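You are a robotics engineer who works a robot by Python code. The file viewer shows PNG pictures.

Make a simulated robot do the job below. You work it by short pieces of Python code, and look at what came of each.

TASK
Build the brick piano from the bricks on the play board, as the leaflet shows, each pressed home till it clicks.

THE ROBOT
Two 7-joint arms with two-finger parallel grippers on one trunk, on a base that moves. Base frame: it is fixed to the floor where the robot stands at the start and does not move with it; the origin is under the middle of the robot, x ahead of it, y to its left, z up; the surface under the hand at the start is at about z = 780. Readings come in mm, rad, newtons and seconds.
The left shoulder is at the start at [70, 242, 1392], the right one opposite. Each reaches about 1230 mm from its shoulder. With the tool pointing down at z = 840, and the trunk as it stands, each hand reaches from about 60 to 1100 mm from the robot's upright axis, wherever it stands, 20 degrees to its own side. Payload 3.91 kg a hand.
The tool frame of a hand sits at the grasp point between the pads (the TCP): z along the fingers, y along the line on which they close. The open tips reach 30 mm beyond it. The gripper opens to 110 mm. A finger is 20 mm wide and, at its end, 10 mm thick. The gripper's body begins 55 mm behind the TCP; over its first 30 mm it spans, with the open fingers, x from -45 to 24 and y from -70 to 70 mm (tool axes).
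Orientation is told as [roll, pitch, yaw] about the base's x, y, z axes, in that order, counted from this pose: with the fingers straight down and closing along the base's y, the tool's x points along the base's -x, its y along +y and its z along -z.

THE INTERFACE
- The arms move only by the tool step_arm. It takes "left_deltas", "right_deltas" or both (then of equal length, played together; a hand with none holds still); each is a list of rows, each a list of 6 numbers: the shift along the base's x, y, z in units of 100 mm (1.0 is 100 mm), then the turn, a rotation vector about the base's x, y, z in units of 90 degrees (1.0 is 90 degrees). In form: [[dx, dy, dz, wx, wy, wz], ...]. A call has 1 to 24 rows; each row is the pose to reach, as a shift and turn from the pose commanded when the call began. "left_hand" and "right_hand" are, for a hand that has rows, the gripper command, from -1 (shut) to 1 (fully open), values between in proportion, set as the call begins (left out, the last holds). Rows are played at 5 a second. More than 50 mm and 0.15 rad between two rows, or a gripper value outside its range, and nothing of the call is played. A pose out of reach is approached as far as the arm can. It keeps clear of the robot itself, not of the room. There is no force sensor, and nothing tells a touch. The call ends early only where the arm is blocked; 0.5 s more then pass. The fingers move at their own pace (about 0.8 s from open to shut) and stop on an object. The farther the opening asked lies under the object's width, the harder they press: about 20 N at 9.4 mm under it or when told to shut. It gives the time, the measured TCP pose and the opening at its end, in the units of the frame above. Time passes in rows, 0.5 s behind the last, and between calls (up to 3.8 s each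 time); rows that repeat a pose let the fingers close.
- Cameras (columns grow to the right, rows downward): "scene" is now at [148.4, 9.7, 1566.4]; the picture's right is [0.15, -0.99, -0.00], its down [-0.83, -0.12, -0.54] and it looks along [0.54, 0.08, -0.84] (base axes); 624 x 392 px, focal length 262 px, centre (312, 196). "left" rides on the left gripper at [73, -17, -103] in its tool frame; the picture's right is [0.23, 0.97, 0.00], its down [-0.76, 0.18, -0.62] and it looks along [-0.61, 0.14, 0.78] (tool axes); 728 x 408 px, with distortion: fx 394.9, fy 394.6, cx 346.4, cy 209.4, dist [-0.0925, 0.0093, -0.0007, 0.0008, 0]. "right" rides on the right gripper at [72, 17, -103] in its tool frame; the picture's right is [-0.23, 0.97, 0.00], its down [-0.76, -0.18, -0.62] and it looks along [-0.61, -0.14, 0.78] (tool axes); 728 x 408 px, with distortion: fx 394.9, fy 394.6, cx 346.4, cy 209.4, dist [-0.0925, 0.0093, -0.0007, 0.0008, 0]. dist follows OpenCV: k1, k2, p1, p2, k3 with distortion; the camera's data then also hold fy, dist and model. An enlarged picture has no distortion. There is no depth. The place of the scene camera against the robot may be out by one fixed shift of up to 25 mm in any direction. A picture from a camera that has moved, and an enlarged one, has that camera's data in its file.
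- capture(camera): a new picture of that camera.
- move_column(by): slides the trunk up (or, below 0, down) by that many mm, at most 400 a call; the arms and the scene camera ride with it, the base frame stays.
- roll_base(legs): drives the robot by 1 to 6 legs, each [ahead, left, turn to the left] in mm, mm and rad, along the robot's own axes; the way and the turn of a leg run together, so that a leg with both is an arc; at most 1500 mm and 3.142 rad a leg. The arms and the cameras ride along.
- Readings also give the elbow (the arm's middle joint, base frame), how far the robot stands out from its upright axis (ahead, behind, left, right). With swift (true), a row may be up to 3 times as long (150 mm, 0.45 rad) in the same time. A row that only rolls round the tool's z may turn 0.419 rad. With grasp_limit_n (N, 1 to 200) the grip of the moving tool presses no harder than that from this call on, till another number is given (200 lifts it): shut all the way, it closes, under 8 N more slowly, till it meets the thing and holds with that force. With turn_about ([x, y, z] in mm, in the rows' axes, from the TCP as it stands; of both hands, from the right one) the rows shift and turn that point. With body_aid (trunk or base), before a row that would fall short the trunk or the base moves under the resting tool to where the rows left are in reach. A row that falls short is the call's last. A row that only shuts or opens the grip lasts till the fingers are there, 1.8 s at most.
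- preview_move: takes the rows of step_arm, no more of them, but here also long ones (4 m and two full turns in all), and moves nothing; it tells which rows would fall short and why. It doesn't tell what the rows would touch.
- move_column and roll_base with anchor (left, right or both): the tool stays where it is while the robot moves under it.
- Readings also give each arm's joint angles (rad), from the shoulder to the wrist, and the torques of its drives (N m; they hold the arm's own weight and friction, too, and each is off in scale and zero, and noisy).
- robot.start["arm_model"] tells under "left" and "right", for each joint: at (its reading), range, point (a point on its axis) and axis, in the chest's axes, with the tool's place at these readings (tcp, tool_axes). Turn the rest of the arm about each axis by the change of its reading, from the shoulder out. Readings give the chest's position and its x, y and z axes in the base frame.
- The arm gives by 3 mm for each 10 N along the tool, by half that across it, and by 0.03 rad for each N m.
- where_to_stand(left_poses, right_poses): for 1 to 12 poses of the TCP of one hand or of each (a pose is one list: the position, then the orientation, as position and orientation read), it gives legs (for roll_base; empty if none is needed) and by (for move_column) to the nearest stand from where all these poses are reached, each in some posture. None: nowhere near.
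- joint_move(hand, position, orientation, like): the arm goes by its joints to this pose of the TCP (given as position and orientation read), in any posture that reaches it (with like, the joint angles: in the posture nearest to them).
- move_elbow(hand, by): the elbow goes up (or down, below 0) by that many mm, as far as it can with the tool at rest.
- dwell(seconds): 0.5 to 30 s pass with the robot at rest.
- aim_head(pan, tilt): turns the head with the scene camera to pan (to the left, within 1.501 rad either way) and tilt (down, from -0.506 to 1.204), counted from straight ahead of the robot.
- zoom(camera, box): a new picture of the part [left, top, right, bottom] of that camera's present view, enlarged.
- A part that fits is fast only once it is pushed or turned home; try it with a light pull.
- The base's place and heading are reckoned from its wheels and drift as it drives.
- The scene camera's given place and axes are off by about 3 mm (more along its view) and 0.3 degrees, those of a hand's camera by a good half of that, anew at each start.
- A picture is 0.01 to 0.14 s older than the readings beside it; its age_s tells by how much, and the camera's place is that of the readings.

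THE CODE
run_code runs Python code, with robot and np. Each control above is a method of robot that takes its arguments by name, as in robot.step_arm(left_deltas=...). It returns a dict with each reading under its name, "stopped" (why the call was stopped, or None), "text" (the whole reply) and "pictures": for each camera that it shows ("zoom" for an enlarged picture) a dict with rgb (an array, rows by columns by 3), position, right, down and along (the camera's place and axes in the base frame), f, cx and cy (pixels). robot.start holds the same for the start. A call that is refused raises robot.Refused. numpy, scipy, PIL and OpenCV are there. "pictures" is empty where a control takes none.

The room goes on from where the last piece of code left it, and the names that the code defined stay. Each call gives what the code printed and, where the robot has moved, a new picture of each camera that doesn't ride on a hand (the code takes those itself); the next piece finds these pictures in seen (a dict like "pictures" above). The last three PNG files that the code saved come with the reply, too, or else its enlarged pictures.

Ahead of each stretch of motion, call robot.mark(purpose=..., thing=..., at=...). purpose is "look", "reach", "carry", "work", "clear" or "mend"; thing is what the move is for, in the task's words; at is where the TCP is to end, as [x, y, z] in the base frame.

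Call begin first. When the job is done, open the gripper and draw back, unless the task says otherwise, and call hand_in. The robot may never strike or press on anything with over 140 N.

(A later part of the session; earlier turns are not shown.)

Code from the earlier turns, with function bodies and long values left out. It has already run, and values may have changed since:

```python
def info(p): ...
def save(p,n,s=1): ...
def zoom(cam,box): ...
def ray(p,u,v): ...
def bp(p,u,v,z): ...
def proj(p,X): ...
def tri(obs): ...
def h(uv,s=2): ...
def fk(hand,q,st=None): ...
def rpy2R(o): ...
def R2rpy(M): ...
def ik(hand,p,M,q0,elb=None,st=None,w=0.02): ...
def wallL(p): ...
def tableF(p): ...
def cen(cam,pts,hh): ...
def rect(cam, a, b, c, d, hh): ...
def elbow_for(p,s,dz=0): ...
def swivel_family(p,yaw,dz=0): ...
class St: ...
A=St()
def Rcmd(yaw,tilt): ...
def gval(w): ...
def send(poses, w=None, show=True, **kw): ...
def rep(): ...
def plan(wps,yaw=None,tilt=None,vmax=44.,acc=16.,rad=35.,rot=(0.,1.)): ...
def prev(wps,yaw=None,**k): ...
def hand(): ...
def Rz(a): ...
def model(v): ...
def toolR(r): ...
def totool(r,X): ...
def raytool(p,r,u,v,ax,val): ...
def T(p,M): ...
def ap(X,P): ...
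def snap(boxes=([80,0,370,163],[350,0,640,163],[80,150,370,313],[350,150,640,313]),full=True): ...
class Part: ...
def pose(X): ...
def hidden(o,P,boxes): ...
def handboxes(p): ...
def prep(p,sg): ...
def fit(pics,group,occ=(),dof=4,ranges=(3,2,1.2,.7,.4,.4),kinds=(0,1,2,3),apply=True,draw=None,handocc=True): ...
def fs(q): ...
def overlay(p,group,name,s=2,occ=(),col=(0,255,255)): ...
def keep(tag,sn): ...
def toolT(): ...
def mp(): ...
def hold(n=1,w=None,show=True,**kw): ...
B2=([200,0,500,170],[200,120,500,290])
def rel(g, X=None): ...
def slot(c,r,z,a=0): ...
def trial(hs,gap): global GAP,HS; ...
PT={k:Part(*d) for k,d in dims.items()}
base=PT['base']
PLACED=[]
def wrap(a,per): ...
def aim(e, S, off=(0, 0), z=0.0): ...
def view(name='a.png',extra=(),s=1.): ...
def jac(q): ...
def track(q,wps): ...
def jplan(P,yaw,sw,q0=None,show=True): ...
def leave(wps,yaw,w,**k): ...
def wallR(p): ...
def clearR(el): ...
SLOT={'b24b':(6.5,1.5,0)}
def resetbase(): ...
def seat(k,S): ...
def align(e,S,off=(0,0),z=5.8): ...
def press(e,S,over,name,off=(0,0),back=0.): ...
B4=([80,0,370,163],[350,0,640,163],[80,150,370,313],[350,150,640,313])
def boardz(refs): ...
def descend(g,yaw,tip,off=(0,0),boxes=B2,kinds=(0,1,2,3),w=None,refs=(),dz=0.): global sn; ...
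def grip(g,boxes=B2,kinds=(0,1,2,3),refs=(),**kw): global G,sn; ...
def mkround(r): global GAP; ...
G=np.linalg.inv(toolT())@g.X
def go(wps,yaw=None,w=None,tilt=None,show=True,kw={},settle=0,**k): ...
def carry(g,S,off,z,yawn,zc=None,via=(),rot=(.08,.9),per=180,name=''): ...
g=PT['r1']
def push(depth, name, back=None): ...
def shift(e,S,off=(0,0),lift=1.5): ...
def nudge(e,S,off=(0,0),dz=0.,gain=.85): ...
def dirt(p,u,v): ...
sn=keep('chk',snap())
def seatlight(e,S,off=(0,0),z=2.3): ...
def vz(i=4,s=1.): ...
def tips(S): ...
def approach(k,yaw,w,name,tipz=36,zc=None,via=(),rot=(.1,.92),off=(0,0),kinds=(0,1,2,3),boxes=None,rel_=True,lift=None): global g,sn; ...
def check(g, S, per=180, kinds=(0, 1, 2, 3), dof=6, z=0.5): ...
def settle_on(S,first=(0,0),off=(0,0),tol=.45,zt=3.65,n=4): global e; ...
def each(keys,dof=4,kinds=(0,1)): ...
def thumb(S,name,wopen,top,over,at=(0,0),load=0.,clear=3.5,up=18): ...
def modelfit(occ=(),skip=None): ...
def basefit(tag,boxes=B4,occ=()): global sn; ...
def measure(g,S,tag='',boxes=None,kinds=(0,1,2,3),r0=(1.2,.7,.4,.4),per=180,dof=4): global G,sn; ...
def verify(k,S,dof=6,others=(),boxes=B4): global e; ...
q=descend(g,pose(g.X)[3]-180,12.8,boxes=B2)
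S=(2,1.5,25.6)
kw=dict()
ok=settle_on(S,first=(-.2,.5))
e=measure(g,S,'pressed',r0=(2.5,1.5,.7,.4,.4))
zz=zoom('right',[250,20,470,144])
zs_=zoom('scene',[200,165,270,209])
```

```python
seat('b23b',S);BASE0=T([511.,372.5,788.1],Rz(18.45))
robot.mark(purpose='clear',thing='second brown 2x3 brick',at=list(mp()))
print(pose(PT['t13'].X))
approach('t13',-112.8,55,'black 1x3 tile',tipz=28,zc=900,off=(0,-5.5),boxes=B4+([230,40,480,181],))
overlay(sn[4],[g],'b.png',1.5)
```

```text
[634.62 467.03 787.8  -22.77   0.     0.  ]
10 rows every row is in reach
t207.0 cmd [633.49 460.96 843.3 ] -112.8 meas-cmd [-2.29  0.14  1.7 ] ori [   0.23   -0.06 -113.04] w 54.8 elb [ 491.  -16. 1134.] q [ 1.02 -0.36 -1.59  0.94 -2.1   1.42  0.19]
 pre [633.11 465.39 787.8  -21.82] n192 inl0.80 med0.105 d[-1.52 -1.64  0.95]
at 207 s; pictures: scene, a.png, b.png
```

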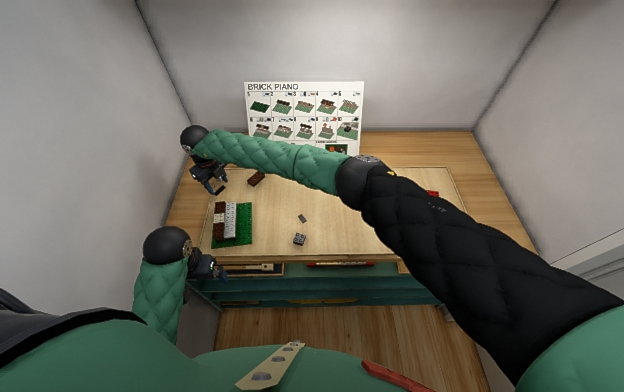

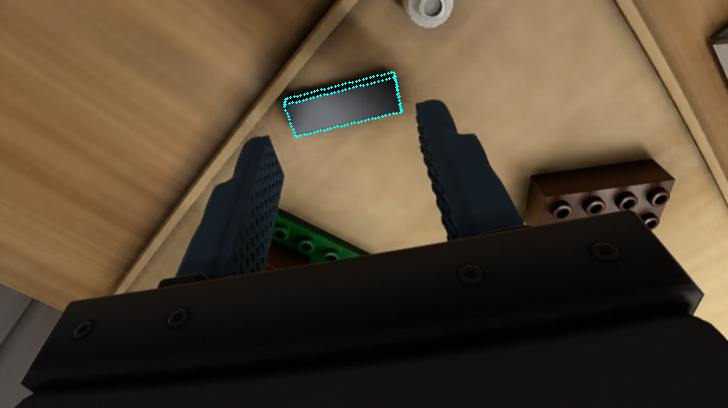

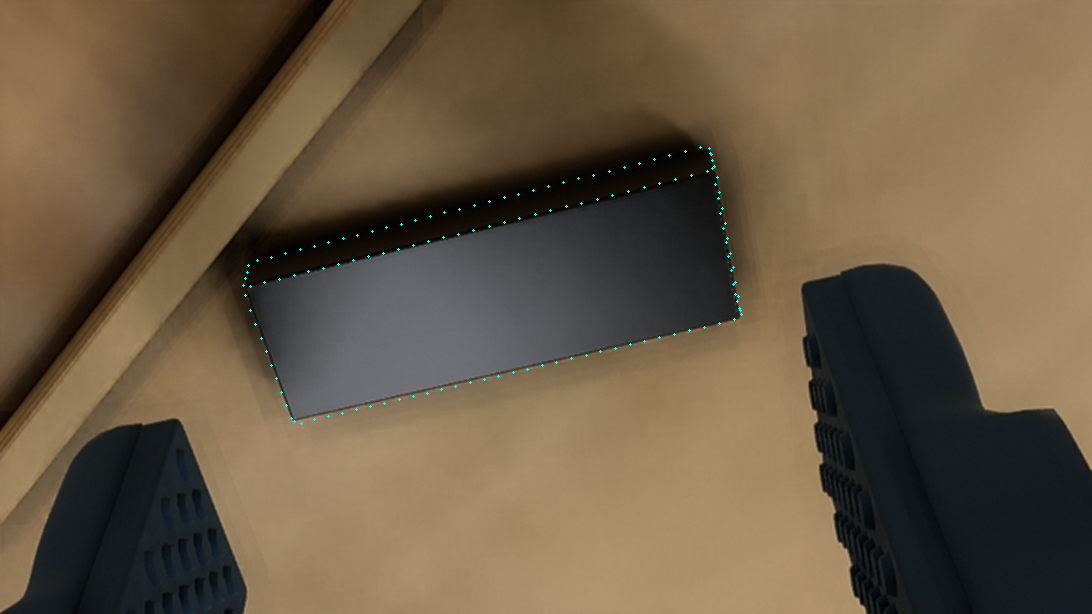

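```python
zb=boardz(('b24a',))
q=fit(sn,g,ranges=(1.2,.7,.4,.3),kinds=(0,3),dof=4);print(pose(g.X),fs(q))
Xi=np.linalg.inv(g.X)
ra,rb=[ap(Xi,bp(sn[4],*h(p,1.5),g.X[2,3]+3.6)) for p in((425,0),(0,525))];print(ra,rb)
d=(rb-ra)[:2]/np.linalg.norm((rb-ra)[:2]);nrm=np.array([-d[1],d[0]])
for w_,o_ in((54,-5.5),(54,-6.5)): print([np.round((np.array([-(w_/2+t),o_+10])-ra[:2])@nrm,1) for t in(0,7,10)])
```

```text
ref b24a [708.32 348.77 786.34 -26.62] n90 inl1.00 med0.024 d[-2.6  -2.99 -1.46 -0.4 ]
[632.67 464.52 785.69 -22.29  -0.     0.  ] n184 inl0.92 med0.063 d[-0.44 -0.87 -2.11 -0.47]
[ 0.65 29.05  3.6 ] [-61.01 -13.37   3.6 ]
[np.float64(4.6), np.float64(0.6), np.float64(-1.1)]
[np.float64(5.4), np.float64(1.4), np.float64(-0.3)]
at 207 s; pictures: none, as the robot has not moved
```

```python
def tilefit(g,refs=(),kinds=(0,3)):
    q=fit(sn,g,ranges=(2,1.2,.7,.4,.3),kinds=kinds,dof=4);print(' tile',pose(g.X)[:4],fs(q),'rel',pose(rel(g))[:4])
    if refs: print(' board',boardz(refs))
    return q
g.X[2,3]=786.2;fit(sn,g,ranges=(.7,.4,.3),kinds=(0,3),dof=3)
BT=([380,120,670,283],[230,80,480,221])
q=descend(g,pose(g.X)[3]-90,4.0,off=(0,-6),boxes=BT,refs=('b24a',),kinds=(0,3))
tilefit(g,('b24a',));overlay(sn[1],[g],'a.png',1.5)
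```

```text
t208.0 cmd [632.82 459.05 818.5 ] -111.9 meas-cmd [-0.82  1.25  2.9 ] ori [   0.     -0.29 -112.07] w 54.9 elb [ 482.  -10. 1126.] q [ 1.   -0.37 -1.61  0.9  -2.1   1.39  0.15]
 at [634.21 466.33 787.8  -22.28] n91 inl0.75 med0.051 d[ 1.43  1.59 -0.13] rel [  6.59   0.22  -3.57 -90.21  -0.    -0.29]
 tile [633.78 465.56 786.26 -22.05] n95 inl0.92 med0.055 d[-0.43 -0.77 -1.54  0.23] rel [  5.72   0.33  -5.11 -89.98]
 board 787.8
at 208 s; pictures: scene, a.png
```

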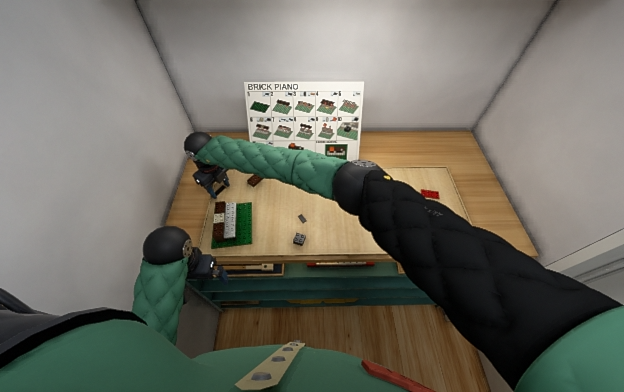

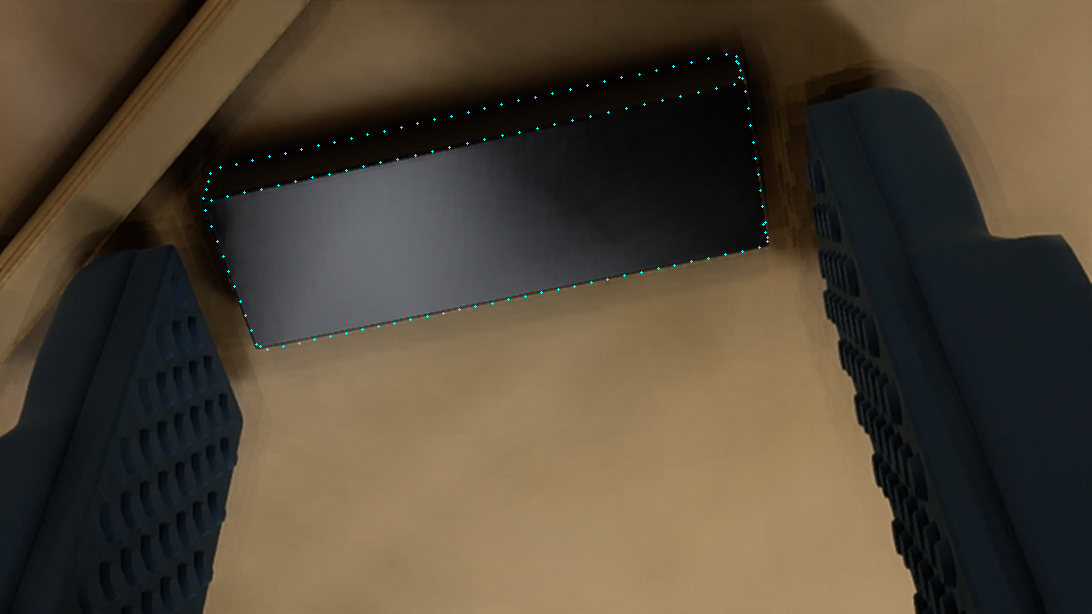

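```python
send([(A.p-[0,0,1.1],A.yaw,A.tilt)],show=False)
def griptile(g,boxes,bias=.7):
    global sn,G
    r0=rel(g);hold(1,w=0);r0[1,3]=0;a=pose(r0)[3];r0[:3,:3]=Rz(a-wrap(a,90))
    g.X=toolT()@T([0,0,30],np.diag([1.,-1,-1]))@r0
    sn=keep('grip',snap(boxes));q=fit(sn,g,ranges=(1.5,1,.7,.4,.3),kinds=(0,3));print(' free',fs(q),pose(rel(g))[:4])
    G=np.linalg.inv(toolT())@g.X
sn=keep('at',snap(BT));tilefit(g)
griptile(g,BT);overlay(sn[1],[g],'a.png',1.5)
```

```text
tile [633.75 465.62 786.27 -22.07] n95 inl0.89 med0.050 d[-0.03  0.05  0.   -0.02] rel [  5.72   0.4   -5.   -90.  ]
t209.5 cmd [632.82 459.05 817.4 ] -111.9 meas-cmd [-0.72  1.55  3.6 ] ori [  -0.11   -0.34 -111.9 ] w 47.2 elb [ 482.   -9. 1127.] q [ 1.   -0.38 -1.61  0.9  -2.09  1.39  0.14]
 free n68 inl0.85 med0.038 d[ 0.15  0.07  0.83 -0.48] [  5.84  -0.12  -4.17 -90.48]
at 210 s; pictures: scene, a.png
```

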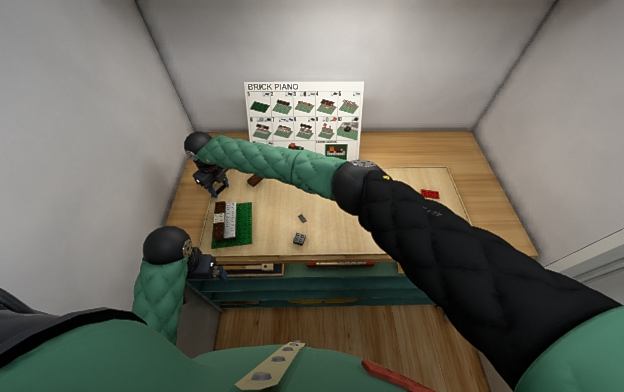

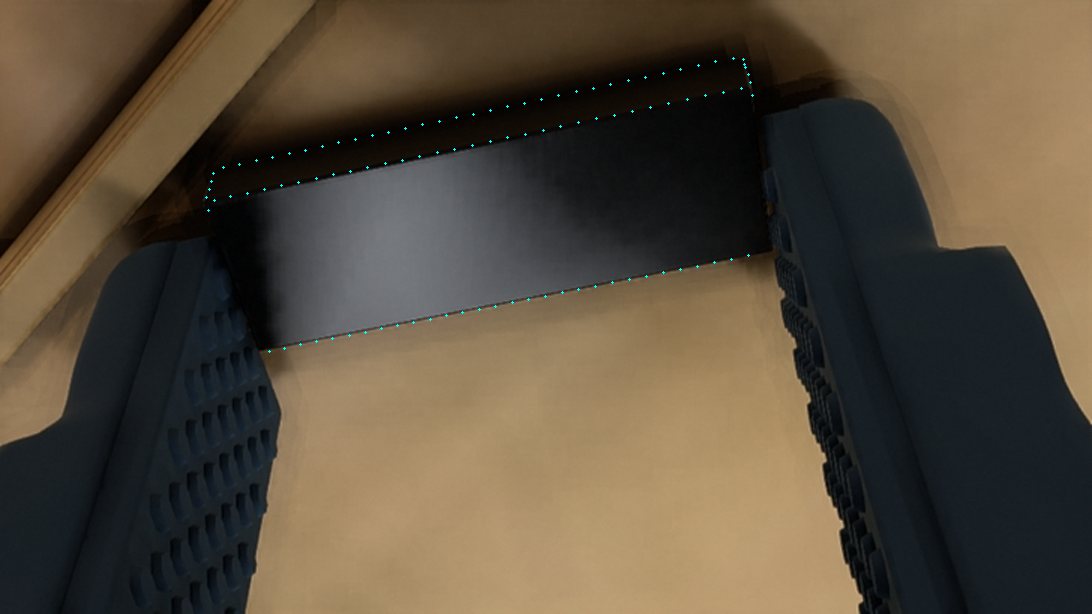

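```python
S=(6,3,32.);BP=B4+([230,80,480,221],);kw=dict(boxes=BP,dof=3,r0=(.7,.4,.3),kinds=(0,3))
carry(g,S,(0,-4.5),9,-71,name='black 1x3 tile',zc=905)
e=measure(g,S,'pre',**kw);vz(s=1.5)
print('free',fs(fit(sn,g,ranges=(.7,.4,.3),apply=False,occ=[PT[k] for k in PLACED])))
each(['b23a','tan','b23b','w24a','w24b'],kinds=(1,))
```

```text
10 rows every row is in reach
t211.8 cmd [535.44 376.77 867.21] -71.07 meas-cmd [-0.54  0.23  2.19] ori [ -0.29  -0.06 -70.93] w 47.2 elb [ 529. -123. 1135.] q [ 1.07 -0.16 -1.7   1.43 -2.06  1.47 -0.26]
 base n190 inl0.55 med0.165 d[-0.28 -0.03 -0.57  0.31  0.48  0.25] [511.37 371.43 786.94  19.16]
 part n133 inl0.91 med0.033 d[-0.24  0.   -0.33] rel [  5.92   0.11  -4.17 -90.81]
 ERR [ 0.01 -4.31 10.46 -1.22 -0.59  0.21]
free n161 inl0.99 med0.050 d[ 0.19 -0.54 -1.02 -0.15]
   b23a n 18 inl 0.89 [ 0.29 -1.   -2.05  0.18 -0.    0.  ]
   tan n 31 inl 0.77 [-1.9  -1.79 -4.31  2.91 -0.    0.03]
   b23b n 33 inl 0.88 [-0.61 -1.44  0.25 -0.45  0.   -0.  ]
   w24a n 43 inl 0.63 [ 0.37  1.87  4.27 -0.99  0.   -0.01]
   w24b n 36 inl 0.78 [-2.17 -2.67 -3.22 -0.78  0.   -0.01]
at 212 s; pictures: scene, a.png
```

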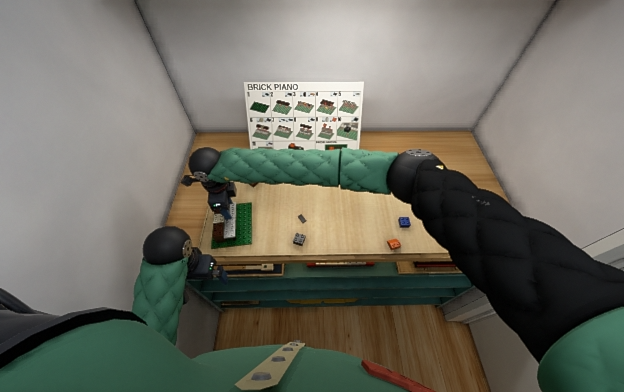

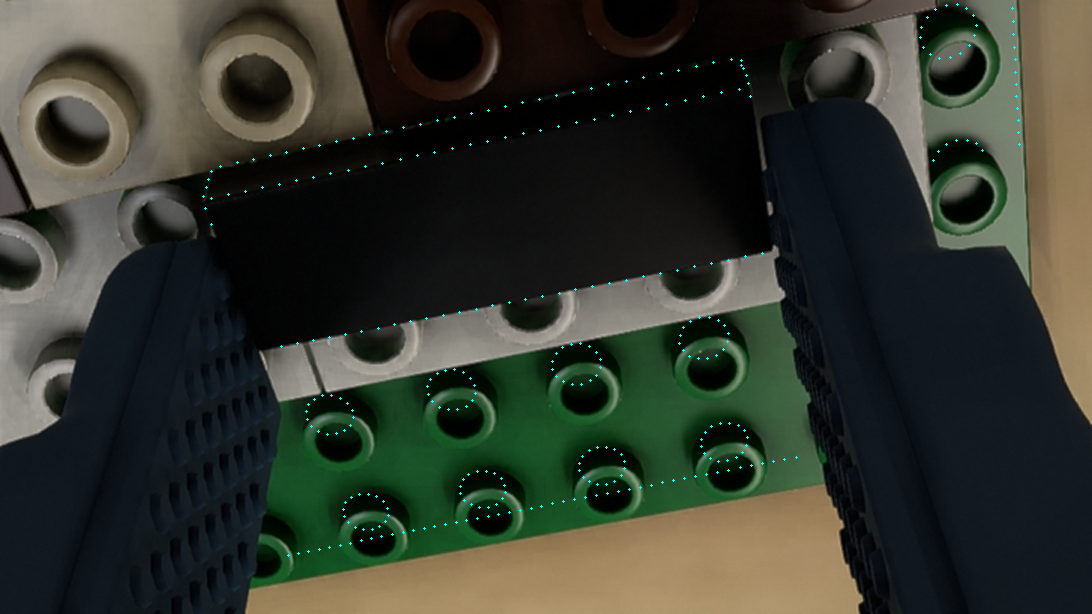

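```python
def modelfit(occ=(),skip=None,wide=False):
    global BASE0
    grp=[base]+[PT[k] for k in PLACED if PT[k] is not skip];best=None
    starts=[(0,0)]+[(dx,dy) for dx in(-4,0,4) for dy in(-4,0,4) if dx or dy]
    for i,(dx,dy) in enumerate(starts):
        base.X=BASE0@T([dx,dy,0],np.eye(3))
        for k in PLACED:
            if PT[k] is not skip: PT[k].X=slot(*SLOT[k])
        fit(sn,grp,occ=occ,ranges=(2.5,1.5,.8),kinds=(0,1));b4=pose(base.X);q=fit(sn,grp,occ=occ,ranges=(.7,.4,.4),kinds=(1,),dof=6)
        sc=q['n']*q['inl']
        if best is None or sc>best[0]: best=(sc,q,b4,base.X.copy())
        if q['inl']>.92 and q['n']>200: break
    sc,q,b4,base.X=best
    for k in PLACED:
        if PT[k] is not skip: PT[k].X=slot(*SLOT[k])
    print(' base',fs(q),b4[:4],'(searched)' if i else '')
    assert q['inl']>.88,'model not found'
    B=pose(BASE0);w=1 if np.linalg.norm(b4[:2]-B[:2])>2.5 else .4
    BASE0=T([*(B[:2]+w*(b4[:2]-B[:2])),B[2]],Rz(B[3]+w*(b4[3]-B[3])))
    return grp
e=measure(g,S,'pre',**kw);vz(s=1.5)
each(['b23a','tan','b23b','w24a','w24b'],kinds=(1,))
```

```text
base n804 inl1.00 med0.039 d[ 0.05  0.1   0.11 -0.   -0.01 -0.08] [512.72 368.16 787.34  19.13] (searched)
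 part n129 inl0.92 med0.030 d[-0.01 -0.01 -0.04] rel [  5.91   0.12  -4.17 -90.85]
 ERR [-0.46 -1.15  9.35 -0.91 -0.01  0.36]
   b23a n 115 inl 0.99 [-0.02  0.07  0.03  0.13  0.   -0.  ]
   tan n 83 inl 1.0 [-0.04 -0.04 -0.16 -0.09 -0.    0.  ]
   b23b n 88 inl 1.0 [ 0.02 -0.06  0.04  0.06  0.   -0.  ]
   w24a n 75 inl 0.99 [ 0.02  0.03  0.04 -0.04 -0.    0.  ]
   w24b n 89 inl 1.0 [-0.14 -0.15 -0.32  0.01  0.   -0.  ]
at 212 s; pictures: a.png
```

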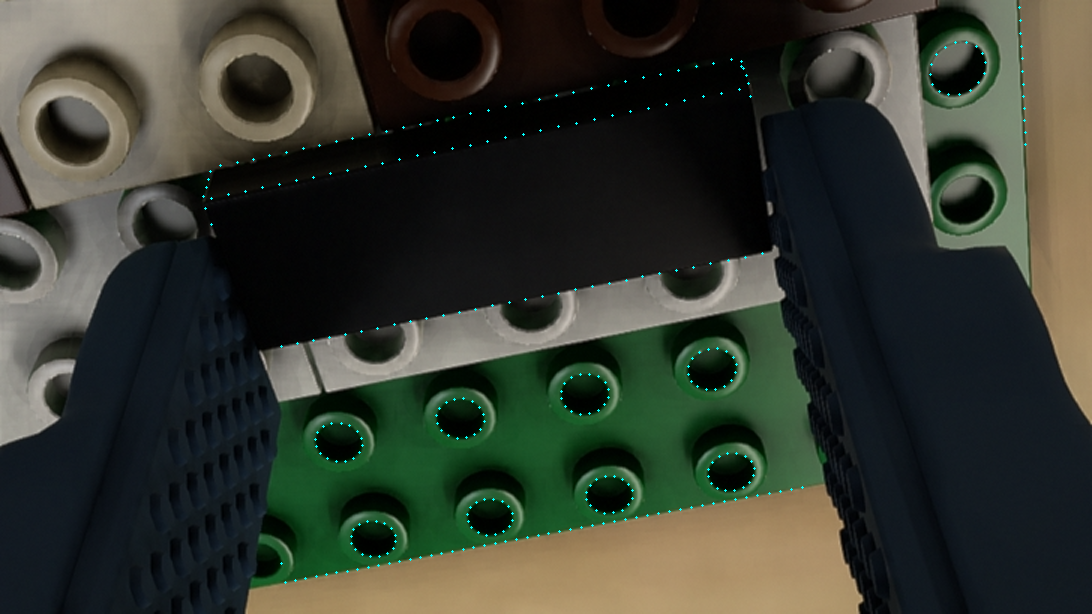

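```python
seatlight(e,S,(0,0),z=2.)
e=measure(g,S,'seat',**kw);print('tips',tips(S));vz()
```

```text
t212.7 cmd [535.59 378.05 859.85] -70.16 meas-cmd [-1.59 -0.05  4.35] ori [ -0.4   -0.11 -70.36] w 47.2 elb [ 529. -120. 1134.] q [ 1.06 -0.16 -1.7   1.41 -2.06  1.46 -0.28]
 base n875 inl1.00 med0.045 d[ 0.06  0.03  0.05  0.02 -0.09 -0.09] [511.78 368.25 789.06  19.23] 
 part n68 inl1.00 med0.026 d[-0.61 -0.21  0.07] rel [  5.93   0.77  -4.18 -90.78]
 ERR [-0.88 -0.36  2.5  -0.4   0.    0.46]
tips [-0.04 -6.29  6.67]
at 213 s; pictures: scene, a.png
```

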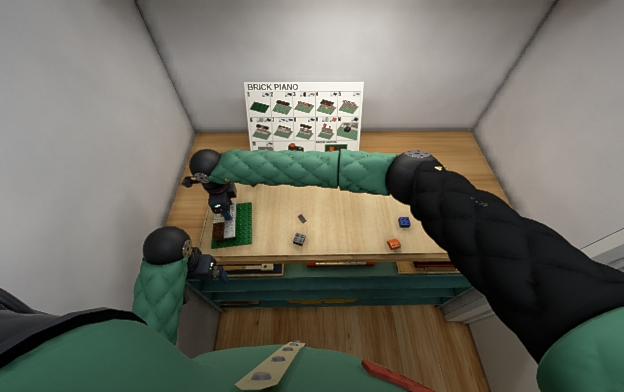

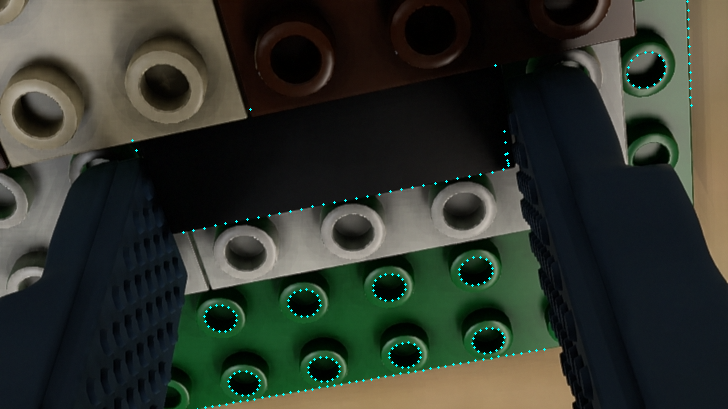

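```python
push(6.5,'black 1x3 tile',back=2.)
basefit('pushed',BP,occ=[g]);t=tips(S);print('tips',t)
ld=float(np.clip(mp()[2]-A.p[2]-2.4,0,3))
z0=thumb(S,'black 1x3 tile',54,6.4,8.5,at=(0,-4.8),load=ld,clear=4.5,up=0)
g.X=slot(*S);basefit('thumb',BP,occ=[g]);print('tips',tips(S));g.X=slot(*S);vz()
```

```text
t213.9 cmd [535.59 378.05 857.85] -70.16 meas-cmd [-2.39  0.15  3.05] ori [  0.    -0.11 -70.42] w 47.2 elb [ 527. -120. 1127.] q [ 1.06 -0.16 -1.71  1.41 -2.07  1.45 -0.28]
 base n880 inl0.99 med0.045 d[ 0.06  0.1   0.1   0.   -0.02 -0.08] [511.18 368.51 788.12  19.2 ] 
tips [-0.06 -6.26  4.25]
t217.0 cmd [535.17 379.44 852.15] -70.16 meas-cmd [-2.57  0.16 10.55] ori [ -0.06  -0.06 -70.3 ] w 0.0 elb [ 527. -117. 1135.] q [ 1.06 -0.17 -1.71  1.4  -2.06  1.45 -0.28]
 base n911 inl1.00 med0.045 d[ 0.09  0.15  0.18  0.01  0.02 -0.11] [510.85 368.67 787.87  19.27] 
tips [ 0.05 -5.03  6.21]
at 217 s; pictures: scene, a.png
```

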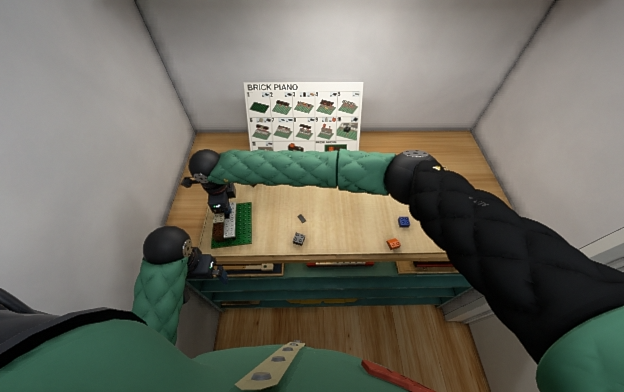

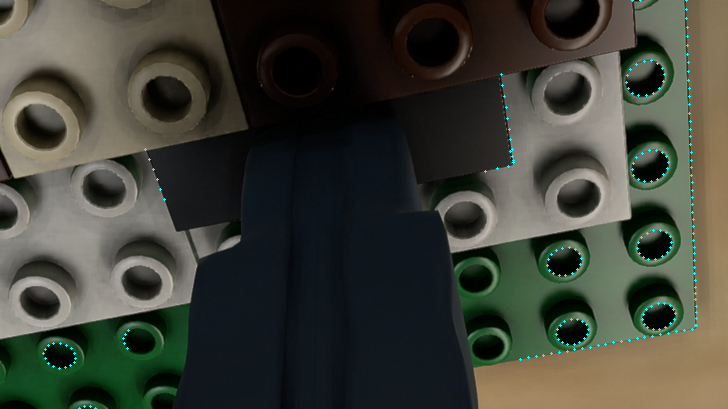

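```python
seat('t13',S)
approach('t12',-43.5,42,'black 1x2 tile',tipz=28,zc=886,off=(0,-5.5),boxes=B4+([230,40,480,181],),lift=28,kinds=(0,3))
zb=boardz(('k22',));tilefit(g);overlay(sn[4],[g],'b.png',1.)
```

```text
9 rows every row is in reach
t220.3 cmd [584.36 139.84 843.3 ] -43.5 meas-cmd [-1.46 -1.24  2.3 ] ori [  0.17   0.11 -43.66] w 41.8 elb [ 553. -345. 1168.] q [ 1.15  0.26 -1.78  1.75 -2.05  1.34 -0.79]
 pre [579.76 144.7  787.8   45.47] n146 inl0.87 med0.077 d[ 0.39  0.08 -1.  ]
   ref k22 [499.35 136.43 787.95  -7.57] n125 inl0.87 med0.041 d[0.27 0.74 0.15 0.42]
 tile [580.1  144.11 786.4   45.65] n149 inl0.95 med0.047 d[ 0.33 -0.59 -1.4   0.17] rel [  5.71  -1.88 -29.22 -90.69]
at 220 s; pictures: scene, a.png, b.png
```

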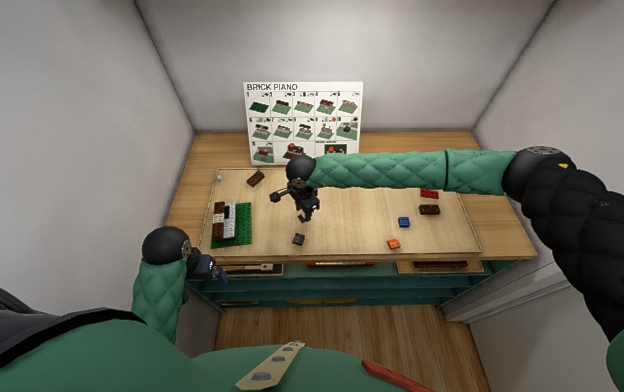

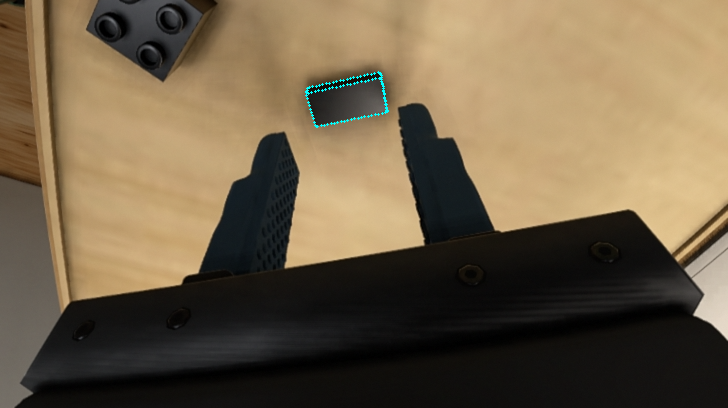

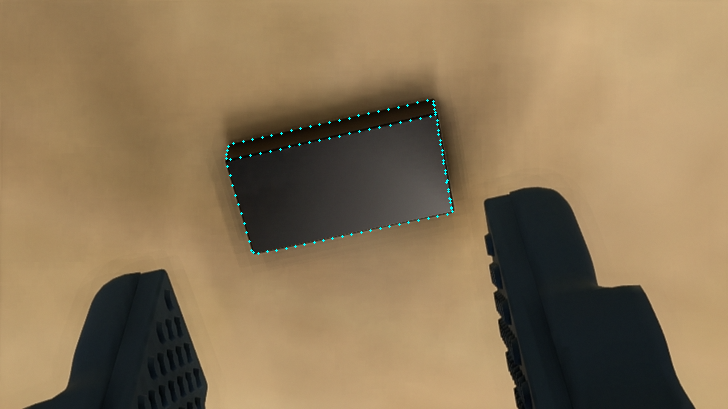

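```python
g.X[2,3]=787.7;fit(sn,g,ranges=(1,.7,.4,.3),kinds=(0,3),dof=3)
BT=([20,0,310,163],[250,90,450,203])
q=descend(g,pose(g.X)[3]-90,3.4,off=(0,-5.5),boxes=BT,refs=('k22',),kinds=(0,3))
tilefit(g);zf=pose(rel(g))[2]+1.1;print('tip height',-zf)
assert -4.7<zf<-1.7 and abs(pose(rel(g))[1])<3 and 3.5<pose(rel(g))[0]<8
g.X[2,3]+=1.1;fit(sn,g,ranges=(1,.7,.4,.3),kinds=(0,3),dof=3)
grip(g,boxes=BT,kinds=(0,3));assert A.last['right_grip_width']>28
S=(2.5,3,32.);BP=B4+([250,90,450,203],);kw=dict(boxes=BP,dof=3,r0=(.7,.4,.3),kinds=(0,3))
carry(g,S,(0,-4.5),9,-71,name='black 1x2 tile',zc=895)
e=measure(g,S,'pre',**kw);vz()
```

```text
t221.2 cmd [585.15 142.03 818.8 ] -44.46 meas-cmd [0.45 0.67 2.5 ] ori [ -0.06   0.17 -44.4 ] w 41.8 elb [ 548. -336. 1156.] q [ 1.12  0.25 -1.79  1.71 -2.06  1.32 -0.79]
   ref k22 [500.3  137.84 787.35  -7.55] n155 inl0.92 med0.048 d[ 0.95  1.41 -0.45  0.02]
 at [580.71 146.28 787.35  45.43] n90 inl0.92 med0.085 d[0.93 1.63 0.05] rel [  5.9    0.83  -3.97 -90.16  -0.06   0.17]
 tile [580.97 145.77 786.31  45.62] n87 inl0.93 med0.043 d[ 0.26 -0.51 -1.04  0.19] rel [  5.35   1.01  -5.01 -89.97]
tip height 3.9098365565994526
t221.9 cmd [585.15 142.03 818.8 ] -44.46 meas-cmd [0.55 1.07 2.7 ] ori [ -0.23   0.06 -44.4 ] w 31.1 elb [ 546. -341. 1151.] q [ 1.12  0.25 -1.79  1.71 -2.06  1.32 -0.8 ]
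   free fit n50 inl0.92 med0.044 d[ 0.12 -0.34 -0.58 -0.15]
 grip [581.23 147.31 787.59  45.4 ] n57 inl0.82 med0.053 d[-0.09  0.12 -0.2 ] rel [  6.11  -0.02  -3.91 -90.2   -0.    -0.  ]
11 rows every row is in reach
t224.7 cmd [483.25 354.18 866.91] -70.64 meas-cmd [-1.35  0.92  0.59] ori [ -0.06  -0.23 -70.82] w 31.1 elb [ 528. -144. 1120.] q [ 1.05 -0.12 -1.72  1.56 -2.09  1.49 -0.17]
 base n637 inl0.99 med0.044 d[ 0.06 -0.06 -0.11 -0.01 -0.06 -0.13] [511.86 368.6  787.69  19.23] 
 part n88 inl0.82 med0.043 d[-0.06 -0.16  0.98] rel [  5.98   0.09  -3.91 -89.22]
 ERR [-0.81 -5.04  7.65  0.74 -0.13  0.16]
at 225 s; pictures: scene, a.png
```

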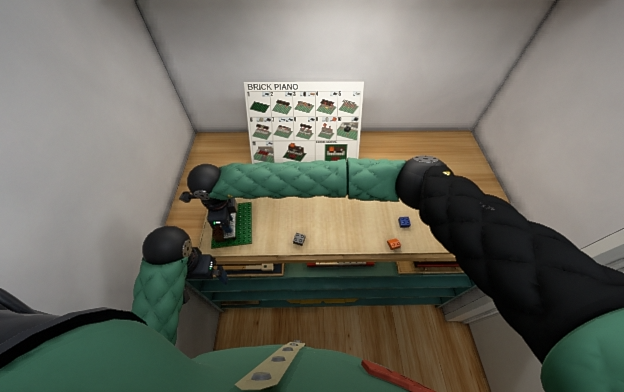

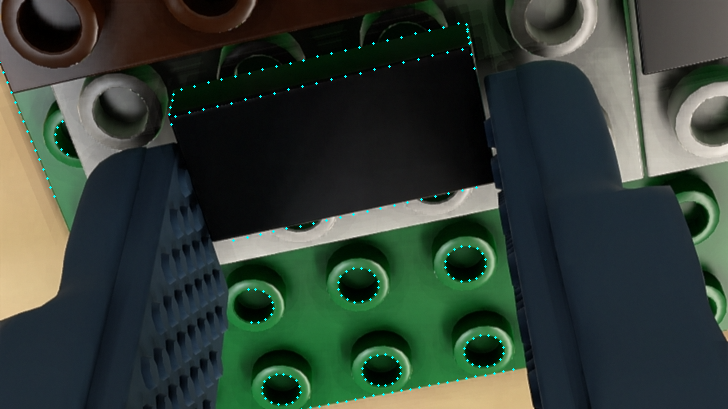

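```python
FL=T([0,0,30],np.diag([1.,-1,-1]))
G=FL@T([6.11,-.02,-3.91],Rz(-90.2))
def measure_fixed(g,S,tag,boxes,per=180):
    global sn
    sn=keep(tag,snap(boxes));g.X=toolT()@G;modelfit([g],g)
    e=pose(np.linalg.inv(slot(*S))@g.X);e[3]=wrap(e[3],per);print(' ERR',e,'tips',tips(S));return e
e=measure_fixed(g,S,'pre',BP);overlay(sn[4],[g],'b.png',1.5)
seatlight(e,S,(0,-.1),z=2.)
e=measure_fixed(g,S,'seat',BP);vz()
```

```text
base n633 inl0.99 med0.044 d[ 0.06 -0.06 -0.1  -0.   -0.06 -0.13] [511.86 368.6  787.68  19.23] 
 ERR [-0.69 -4.91  7.64 -0.25 -0.13  0.16] tips [ -0.71 -11.01  11.57]
t225.8 cmd [482.36 358.95 861.26] -70.39 meas-cmd [-1.96  0.65  2.64] ori [ -0.17  -0.17 -70.36] w 31.1 elb [ 529. -138. 1119.] q [ 1.04 -0.13 -1.73  1.54 -2.1   1.49 -0.17]
 base n729 inl0.99 med0.045 d[ 0.02  0.05  0.01 -0.03  0.03 -0.05] [511.96 368.78 788.11  19.25] 
 ERR [-0.94 -0.3   3.49  0.22 -0.19  0.23] tips [-0.9  -6.39  7.41]
at 226 s; pictures: scene, b.png, a.png
```

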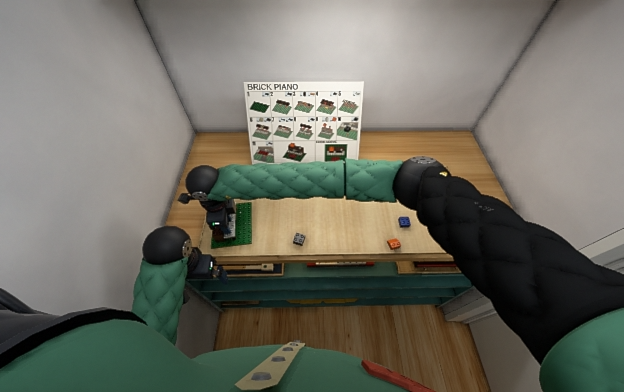

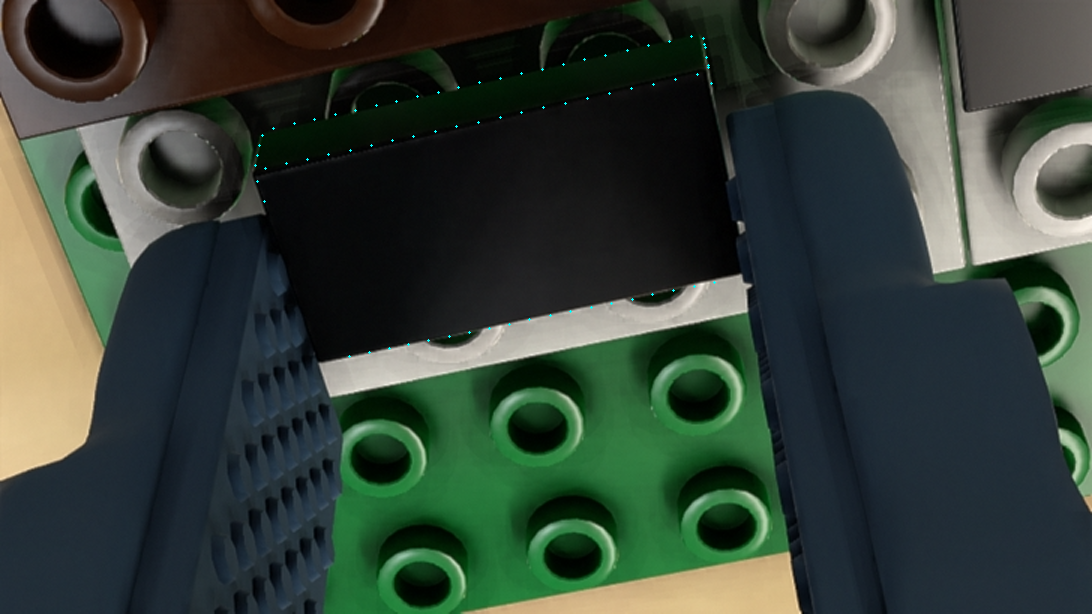

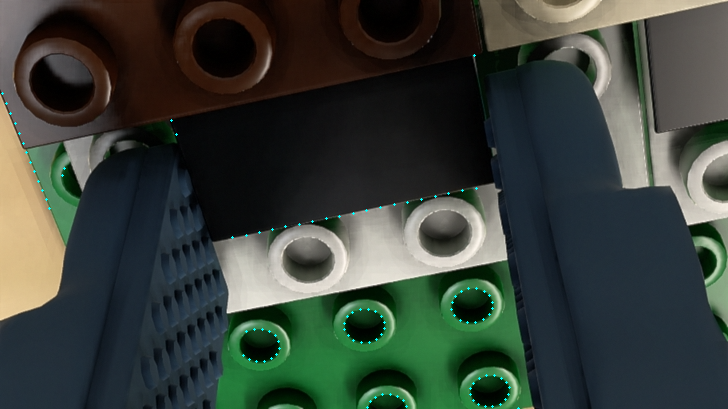

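```python
nudge(e,S,(0,-.2),dz=-.3,gain=1.1)
e=measure_fixed(g,S,'nudge',BP)
if abs(e[0])>.45 or e[2]>3.2:
    nudge(e,S,(0,-.2),dz=-.3,gain=1.);e=measure_fixed(g,S,'nudge',BP)
assert abs(e[0])<.45 and e[2]<3.2
push(6.,'black 1x2 tile',back=2.)
basefit('pushed',BP,occ=[g]);t=tips(S);print('tips',t)
ld=float(np.clip(mp()[2]-A.p[2]-2.,0,3))
z0=thumb(S,'black 1x2 tile',38,6.4,8.,at=(0,-4.8),load=ld,clear=4.5,up=0)
g.X=slot(*S);basefit('thumb',BP,occ=[g]);print('tips',tips(S));g.X=slot(*S);vz()
```

```text
t226.5 cmd [483.28 359.38 860.96] -70.63 meas-cmd [-0.38  0.32  1.54] ori [ -0.29  -0.06 -70.76] w 31.1 elb [ 526. -138. 1119.] q [ 1.04 -0.13 -1.73  1.54 -2.09  1.49 -0.17]
 base n694 inl0.99 med0.045 d[-0.03  0.12  0.1  -0.03  0.09 -0.01] [513.5  368.7  787.07  19.23] 
 ERR [ 0.01 -0.43  3.02 -0.16 -0.14  0.32] tips [ 0.01 -6.53  6.95]
t227.6 cmd [483.28 359.38 858.96] -70.63 meas-cmd [-1.98  0.22  1.04] ori [ -0.06  -0.29 -70.87] w 31.1 elb [ 526. -138. 1119.] q [ 1.04 -0.13 -1.73  1.54 -2.1   1.48 -0.17]
 base n693 inl0.99 med0.046 d[ 0.04 -0.04 -0.04 -0.02 -0.1  -0.08] [512.05 368.57 787.38  19.24] 
tips [-0.   -6.54  4.29]
t230.8 cmd [482.71 361.03 853.07] -70.63 meas-cmd [-0.21  1.37 10.13] ori [ -0.23   0.11 -70.87] w 0.0 elb [ 528. -135. 1116.] q [ 1.04 -0.13 -1.73  1.53 -2.09  1.48 -0.18]
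 base n704 inl0.99 med0.041 d[-0.01 -0.04  0.01 -0.02 -0.13  0.01] [510.59 369.03 788.6   19.19] 
tips [ 3.15 -5.04  6.18]
at 231 s; pictures: scene, a.png
```

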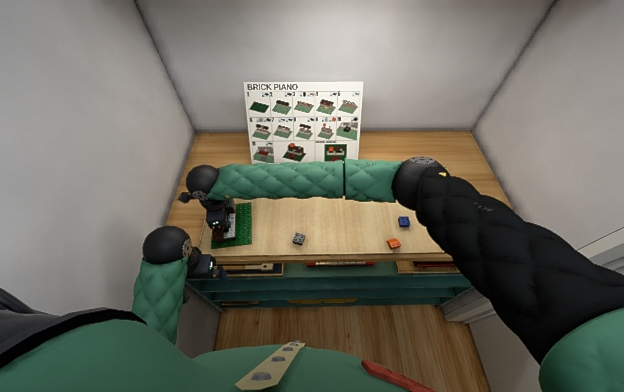

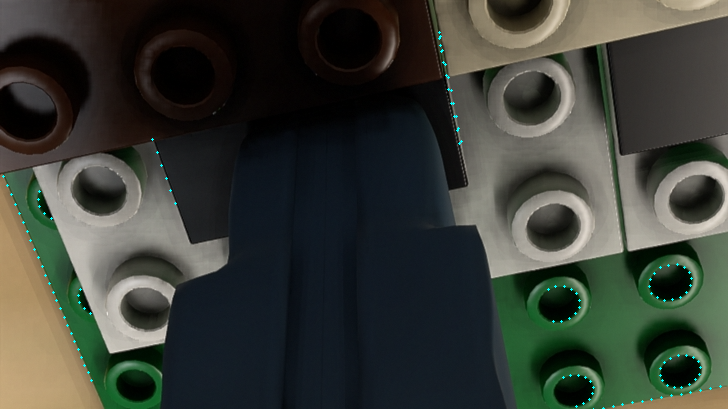

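```python
seat('t12',S);BASE0=T([510.3,368.5,788.],Rz(19.2))
approach('b24a',-26.6,46,'third brown 2x4 brick',tipz=36,zc=897,lift=28)
q=descend(g,pose(g.X)[3],5.5,boxes=B2)
assert q['n']>150 and np.abs(q['d'][:3]).max()<3 and -8<pose(rel(g))[2]<-3
grip(g,boxes=B2);assert A.last['right_grip_width']>28
S=(6.5,1.5,44.8);kw=dict()
carry(g,S,(0,0),9.5,19,name='third brown 2x4 brick',zc=908)
e=measure(g,S,'pre',**kw)
ok=settle_on(S);print(ok);view('b.png',extra=[base])
```

```text
9 rows every row is in reach
t234.0 cmd [709.32 347.77 851.3 ] -26.6 meas-cmd [-1.92  2.43  1.8 ] ori [ -0.17  -0.29 -26.76] w 45.4 elb [ 552. -110. 1179.] q [ 1.17 -0.17 -1.71  1.09 -1.91  1.33 -1.35]
 pre [708.97 351.52 786.82 -26.67] n354 inl0.91 med0.078 d[ 0.65  2.75 -0.98 -0.05]
t235.2 cmd [710.89 349.1  820.52] -26.51 meas-cmd [-3.29  0.1   1.18] ori [ -0.17  -0.23 -26.81] w 45.4 elb [ 541. -104. 1163.] q [ 1.13 -0.19 -1.73  1.03 -1.92  1.29 -1.37]
 at [708.44 349.98 788.13 -26.72] n362 inl0.92 med0.073 d[-0.54 -1.55  1.32 -0.05] rel [  -0.26   -1.17   -3.57 -179.9    -0.17   -0.23]
t236.2 cmd [710.89 349.1  820.52] -26.51 meas-cmd [-2.59 -0.3   1.38] ori [ -0.11   0.11 -26.53] w 30.9 elb [ 541. -104. 1163.] q [ 1.13 -0.19 -1.73  1.03 -1.92  1.29 -1.38]
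 grip [707.81 349.03 788.09 -27.23] n272 inl0.93 med0.060 d[-0.64  0.38 -0.25 -0.7 ] rel [  0.48  -0.05  -3.81 179.3   -0.    -0.  ]
10 rows every row is in reach
t238.7 cmd [531.5  408.14 880.01] 19.91 meas-cmd [-0.7   0.56  2.39] ori [-0.17  0.11 20.  ] w 30.9 elb [ 548.  -79. 1200.] q [ 1.2  -0.24 -1.82  1.37 -1.9   1.35 -1.8 ]
 base n376 inl0.97 med0.044 d[-0.05 -0.01  0.05  0.04  0.04  0.06] [510.13 368.56 787.8   19.18] 
 part n151 inl1.00 med0.052 d[-0.13 -0.06  0.14 -0.  ] rel [  0.8   -0.03  -3.53 179.34]
 ERR [-0.13 -0.93  9.82  0.11 -0.23  0.07]
t239.7 cmd [531.32 409.07 872.5 ] 19.8 meas-cmd [-1.62  2.23  2.8 ] ori [-0.06  0.11 20.  ] w 30.9 elb [ 544.  -78. 1190.] q [ 1.19 -0.24 -1.82  1.36 -1.92  1.35 -1.8 ]
 base n346 inl0.99 med0.048 d[-0.07  0.04  0.15  0.05  0.15  0.06] [509.47 370.32 786.88  19.29] 
 part n155 inl0.99 med0.050 d[ 0.01 -0.05 -0.04  0.04] rel [  0.8   -0.03  -3.52 179.35]
 ERR [-0.17  0.05  3.46  0.01 -0.22  0.11]
True
at 240 s; pictures: scene, a.png, b.png
```

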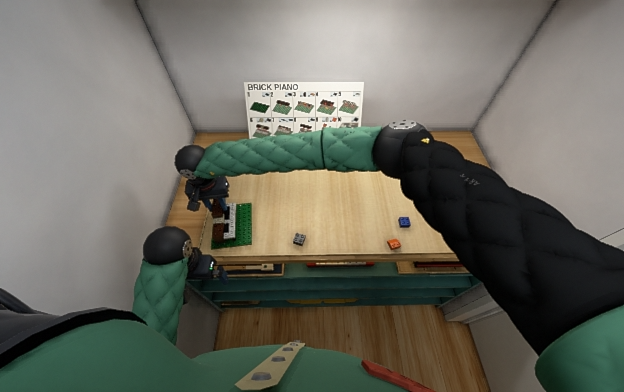

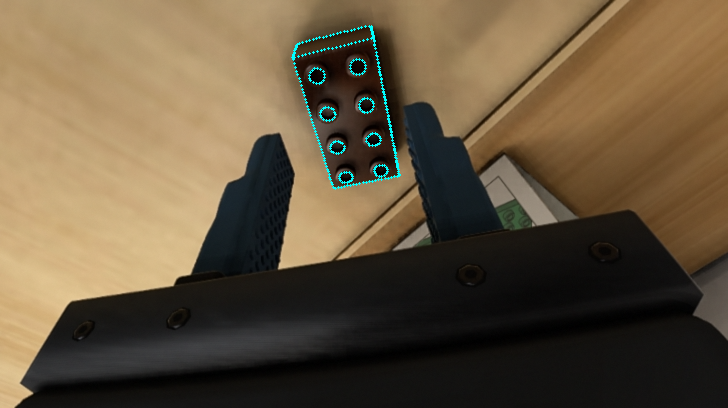

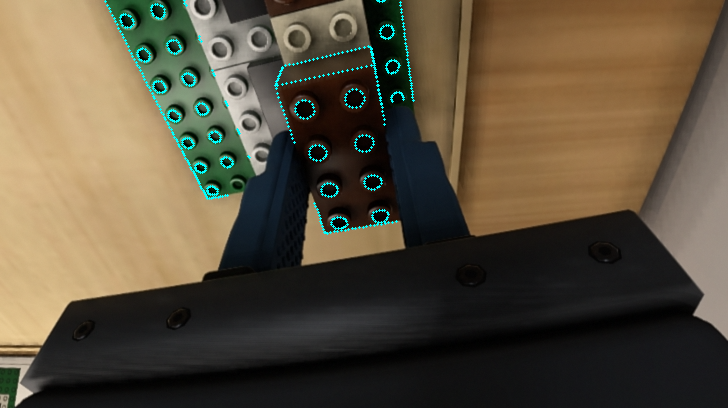

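```python
def presscheck(k,S,depth,name,others=()):
    global e,G
    push(depth,name);e=verify(k,S,others=others);print('tips',tips(S),'rel',pose(rel(PT[k])))
def unload(leave_=0.8):
    d=mp()[2]-A.p[2]-2.4-leave_
    if d>.5: go([A.p+[0,0,d]],acc=9,vmax=12,show=False)
presscheck('b24a',S,15.5,'third brown 2x4 brick',others=('tan',));view()
```

```text
t240.9 cmd [531.32 409.07 857.  ] 19.8 meas-cmd [ 0.48  0.83 11.5 ] ori [-0.06  0.06 19.82] w 30.9 elb [ 543.  -76. 1181.] q [ 1.18 -0.24 -1.83  1.34 -1.92  1.34 -1.81]
 base n339 inl1.00 med0.038 d[-0.04 -0.02  0.04  0.04  0.03  0.06] [511.49 368.73 787.52  19.52] 
 VERIFY b24a n153 inl1.00 med0.046 d[ 0.52  0.01 -0.49  0.22  0.12 -0.58] ERR [ 0.42 -0.14 -0.45  0.14 -0.08 -0.59]
   tan n 49 inl 0.9 [ 0.   -0.06 -0.14  0.04 -0.    0.  ]
tips [ 0.9   0.02 -0.26] rel [  0.48   0.15  -0.19 179.87  -0.02   0.59]
at 241 s; pictures: scene, a.png
```

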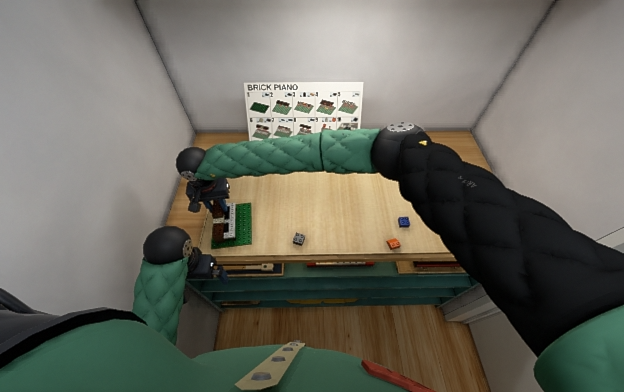

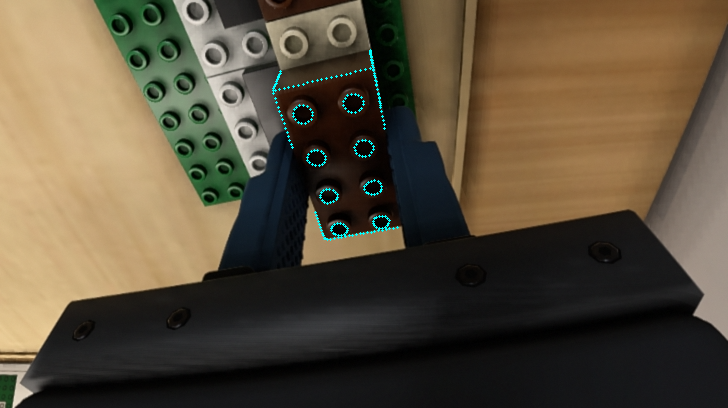

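```python
Xb=base.X.copy();seat('b24a',S);base.X=Xb
for k in PLACED: PT[k].X=slot(*SLOT[k])
each(['b24a'],kinds=(1,));each(['b24a'],kinds=(0,1,2,3))
qq=np.array(A.last['right_joint angles'])
qq=track(qq,[([531,409,915],19)])
for t in np.linspace(.2,1,9):
    qq=track(qq,[(np.array([531,409,915])*(1-t)+t*np.array([700,-281,880]),19-97*t)]);print('   clear',clearR(fk('right',qq)[2][3]))
```

```text
b24a n 167 inl 0.99 [-0.16 -0.03  0.12  0.11 -0.    0.  ]
   b24a n 243 inl 0.86 [-0.09  0.03  0.06 -0.04  0.   -0.  ]
[531. 409. 915.] 19 [ 1.23 -0.24 -1.78  1.41 -1.88  1.4  -1.76] [ 554.  -78. 1210.] wall 679.0
[564.8 271.  908. ] -0.40000000000000213 [ 1.23  0.02 -1.77  1.64 -1.93  1.4  -1.45] [ 578. -216. 1203.] wall 539.0
   clear 419
[581.7 202.  904.5] -10.100000000000005 [ 1.22  0.15 -1.76  1.73 -1.95  1.4  -1.32] [ 576. -285. 1201.] wall 471.0
   clear 351
[598.6 133.  901. ] -19.800000000000004 [ 1.22  0.27 -1.75  1.8  -1.97  1.39 -1.2 ] [ 566. -353. 1202.] wall 407.0
   clear 287
[615.5  64.  897.5] -29.5 [ 1.21  0.4  -1.74  1.85 -1.98  1.38 -1.1 ] [ 548. -418. 1205.] wall 348.0
   clear 231
[632.4  -5.  894. ] -39.20000000000001 [ 1.2   0.52 -1.72  1.88 -1.99  1.36 -1.02] [ 523. -478. 1210.] wall 294.0
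   clear 174
[649.3 -74.  890.5] -48.89999999999999 [ 1.19  0.63 -1.71  1.9  -1.99  1.34 -0.95] [ 493. -532. 1217.] wall 247.0
   clear 131
[ 666.2 -143.   887. ] -58.60000000000001 [ 1.18  0.74 -1.69  1.89 -1.98  1.31 -0.89] [ 461. -578. 1226.] wall 208.0
   clear 114
[ 683.1 -212.   883.5] -68.30000000000001 [ 1.17  0.83 -1.67  1.87 -1.96  1.28 -0.85] [ 429. -617. 1235.] wall 177.0
   clear 126
[ 700. -281.  880.] -78.0 [ 1.16  0.92 -1.65  1.83 -1.93  1.25 -0.8 ] [ 398. -648. 1245.] wall 154.0
   clear 153
at 241 s; pictures: none, as the robot has not moved
```

```python
robot.mark(purpose='clear',thing='third brown 2x4 brick',at=list(mp()))
unload();resetbase()
robot.mark(purpose='reach',thing='fourth brown 2x4 brick',at=[699,-280,823])
leave([[A.p[0],A.p[1],915],[610,60,900]],-30,46,rot=(.15,1.))
r=robot.move_elbow(hand='right',by=-200);A.last=r;rep()
PT['b24c'].X[:2,3]=[699,-280.5]
approach('b24c',-78,46,'fourth brown 2x4 brick',tipz=36,zc=A.p[2]-.01,rel_=False,rot=(0,.9))
q=descend(g,pose(g.X)[3]-180,6,boxes=B2)
assert q['n']>150 and np.abs(q['d'][:3]).max()<3 and -8.5<pose(rel(g))[2]<-3
grip(g,boxes=B2);view('b.png')
```

```text
t245.4 cmd [610.  60. 900.] -30.0 meas-cmd [-2.1  0.4  1.3] ori [  0.11   0.11 -29.91] w 45.9 elb [ 546. -426. 1210.] q [ 1.22  0.41 -1.75  1.87 -1.99  1.37 -1.09]
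t247.4 cmd [610.  60. 900.] -30.0 meas-cmd [-2.   0.5  1.3] ori [ -0.06   0.06 -29.97] w 45.9 elb [ 420. -398. 1006.] q [ 0.71  0.35 -1.16  1.86 -2.34  1.8  -1.38]
12 rows every row is in reach
t250.8 cmd [ 700.  -281.5  851.3] -78.0 meas-cmd [-1.9 -0.8  1.3] ori [  0.06   0.   -77.86] w 45.9 elb [ 310. -603. 1068.] q [ 0.58  0.78 -0.9   1.78 -2.22  1.57 -1.02]
 pre [ 698.59 -281.19  786.74  101.49] n396 inl1.00 med0.065 d[-0.41 -0.69 -1.06 -0.48]
t251.9 cmd [ 700.49 -280.39  821.44] -78.64 meas-cmd [-0.09  1.99  3.76] ori [  0.11   0.11 -78.38] w 45.9 elb [ 312. -597. 1059.] q [ 0.57  0.77 -0.92  1.74 -2.24  1.53 -1.02]
 at [ 700.26 -280.06  787.75  101.45] n378 inl0.96 med0.073 d[ 1.66  1.13  1.01 -0.04] rel [-1.67  0.55 -7.45 -0.17  0.11  0.11]
t253.0 cmd [ 700.49 -280.39  821.44] -78.64 meas-cmd [0.41 1.49 3.46] ori [ -0.06   0.17 -78.72] w 30.7 elb [ 312. -597. 1059.] q [ 0.57  0.77 -0.92  1.74 -2.24  1.53 -1.02]
 grip [ 700.93 -279.34  788.68  101.5 ] n266 inl0.93 med0.071 d[-0.24  1.1   1.23  0.23] rel [-0.55  0.02 -6.21  0.23  0.    0.  ]
at 253 s; pictures: scene, a.png, b.png
```

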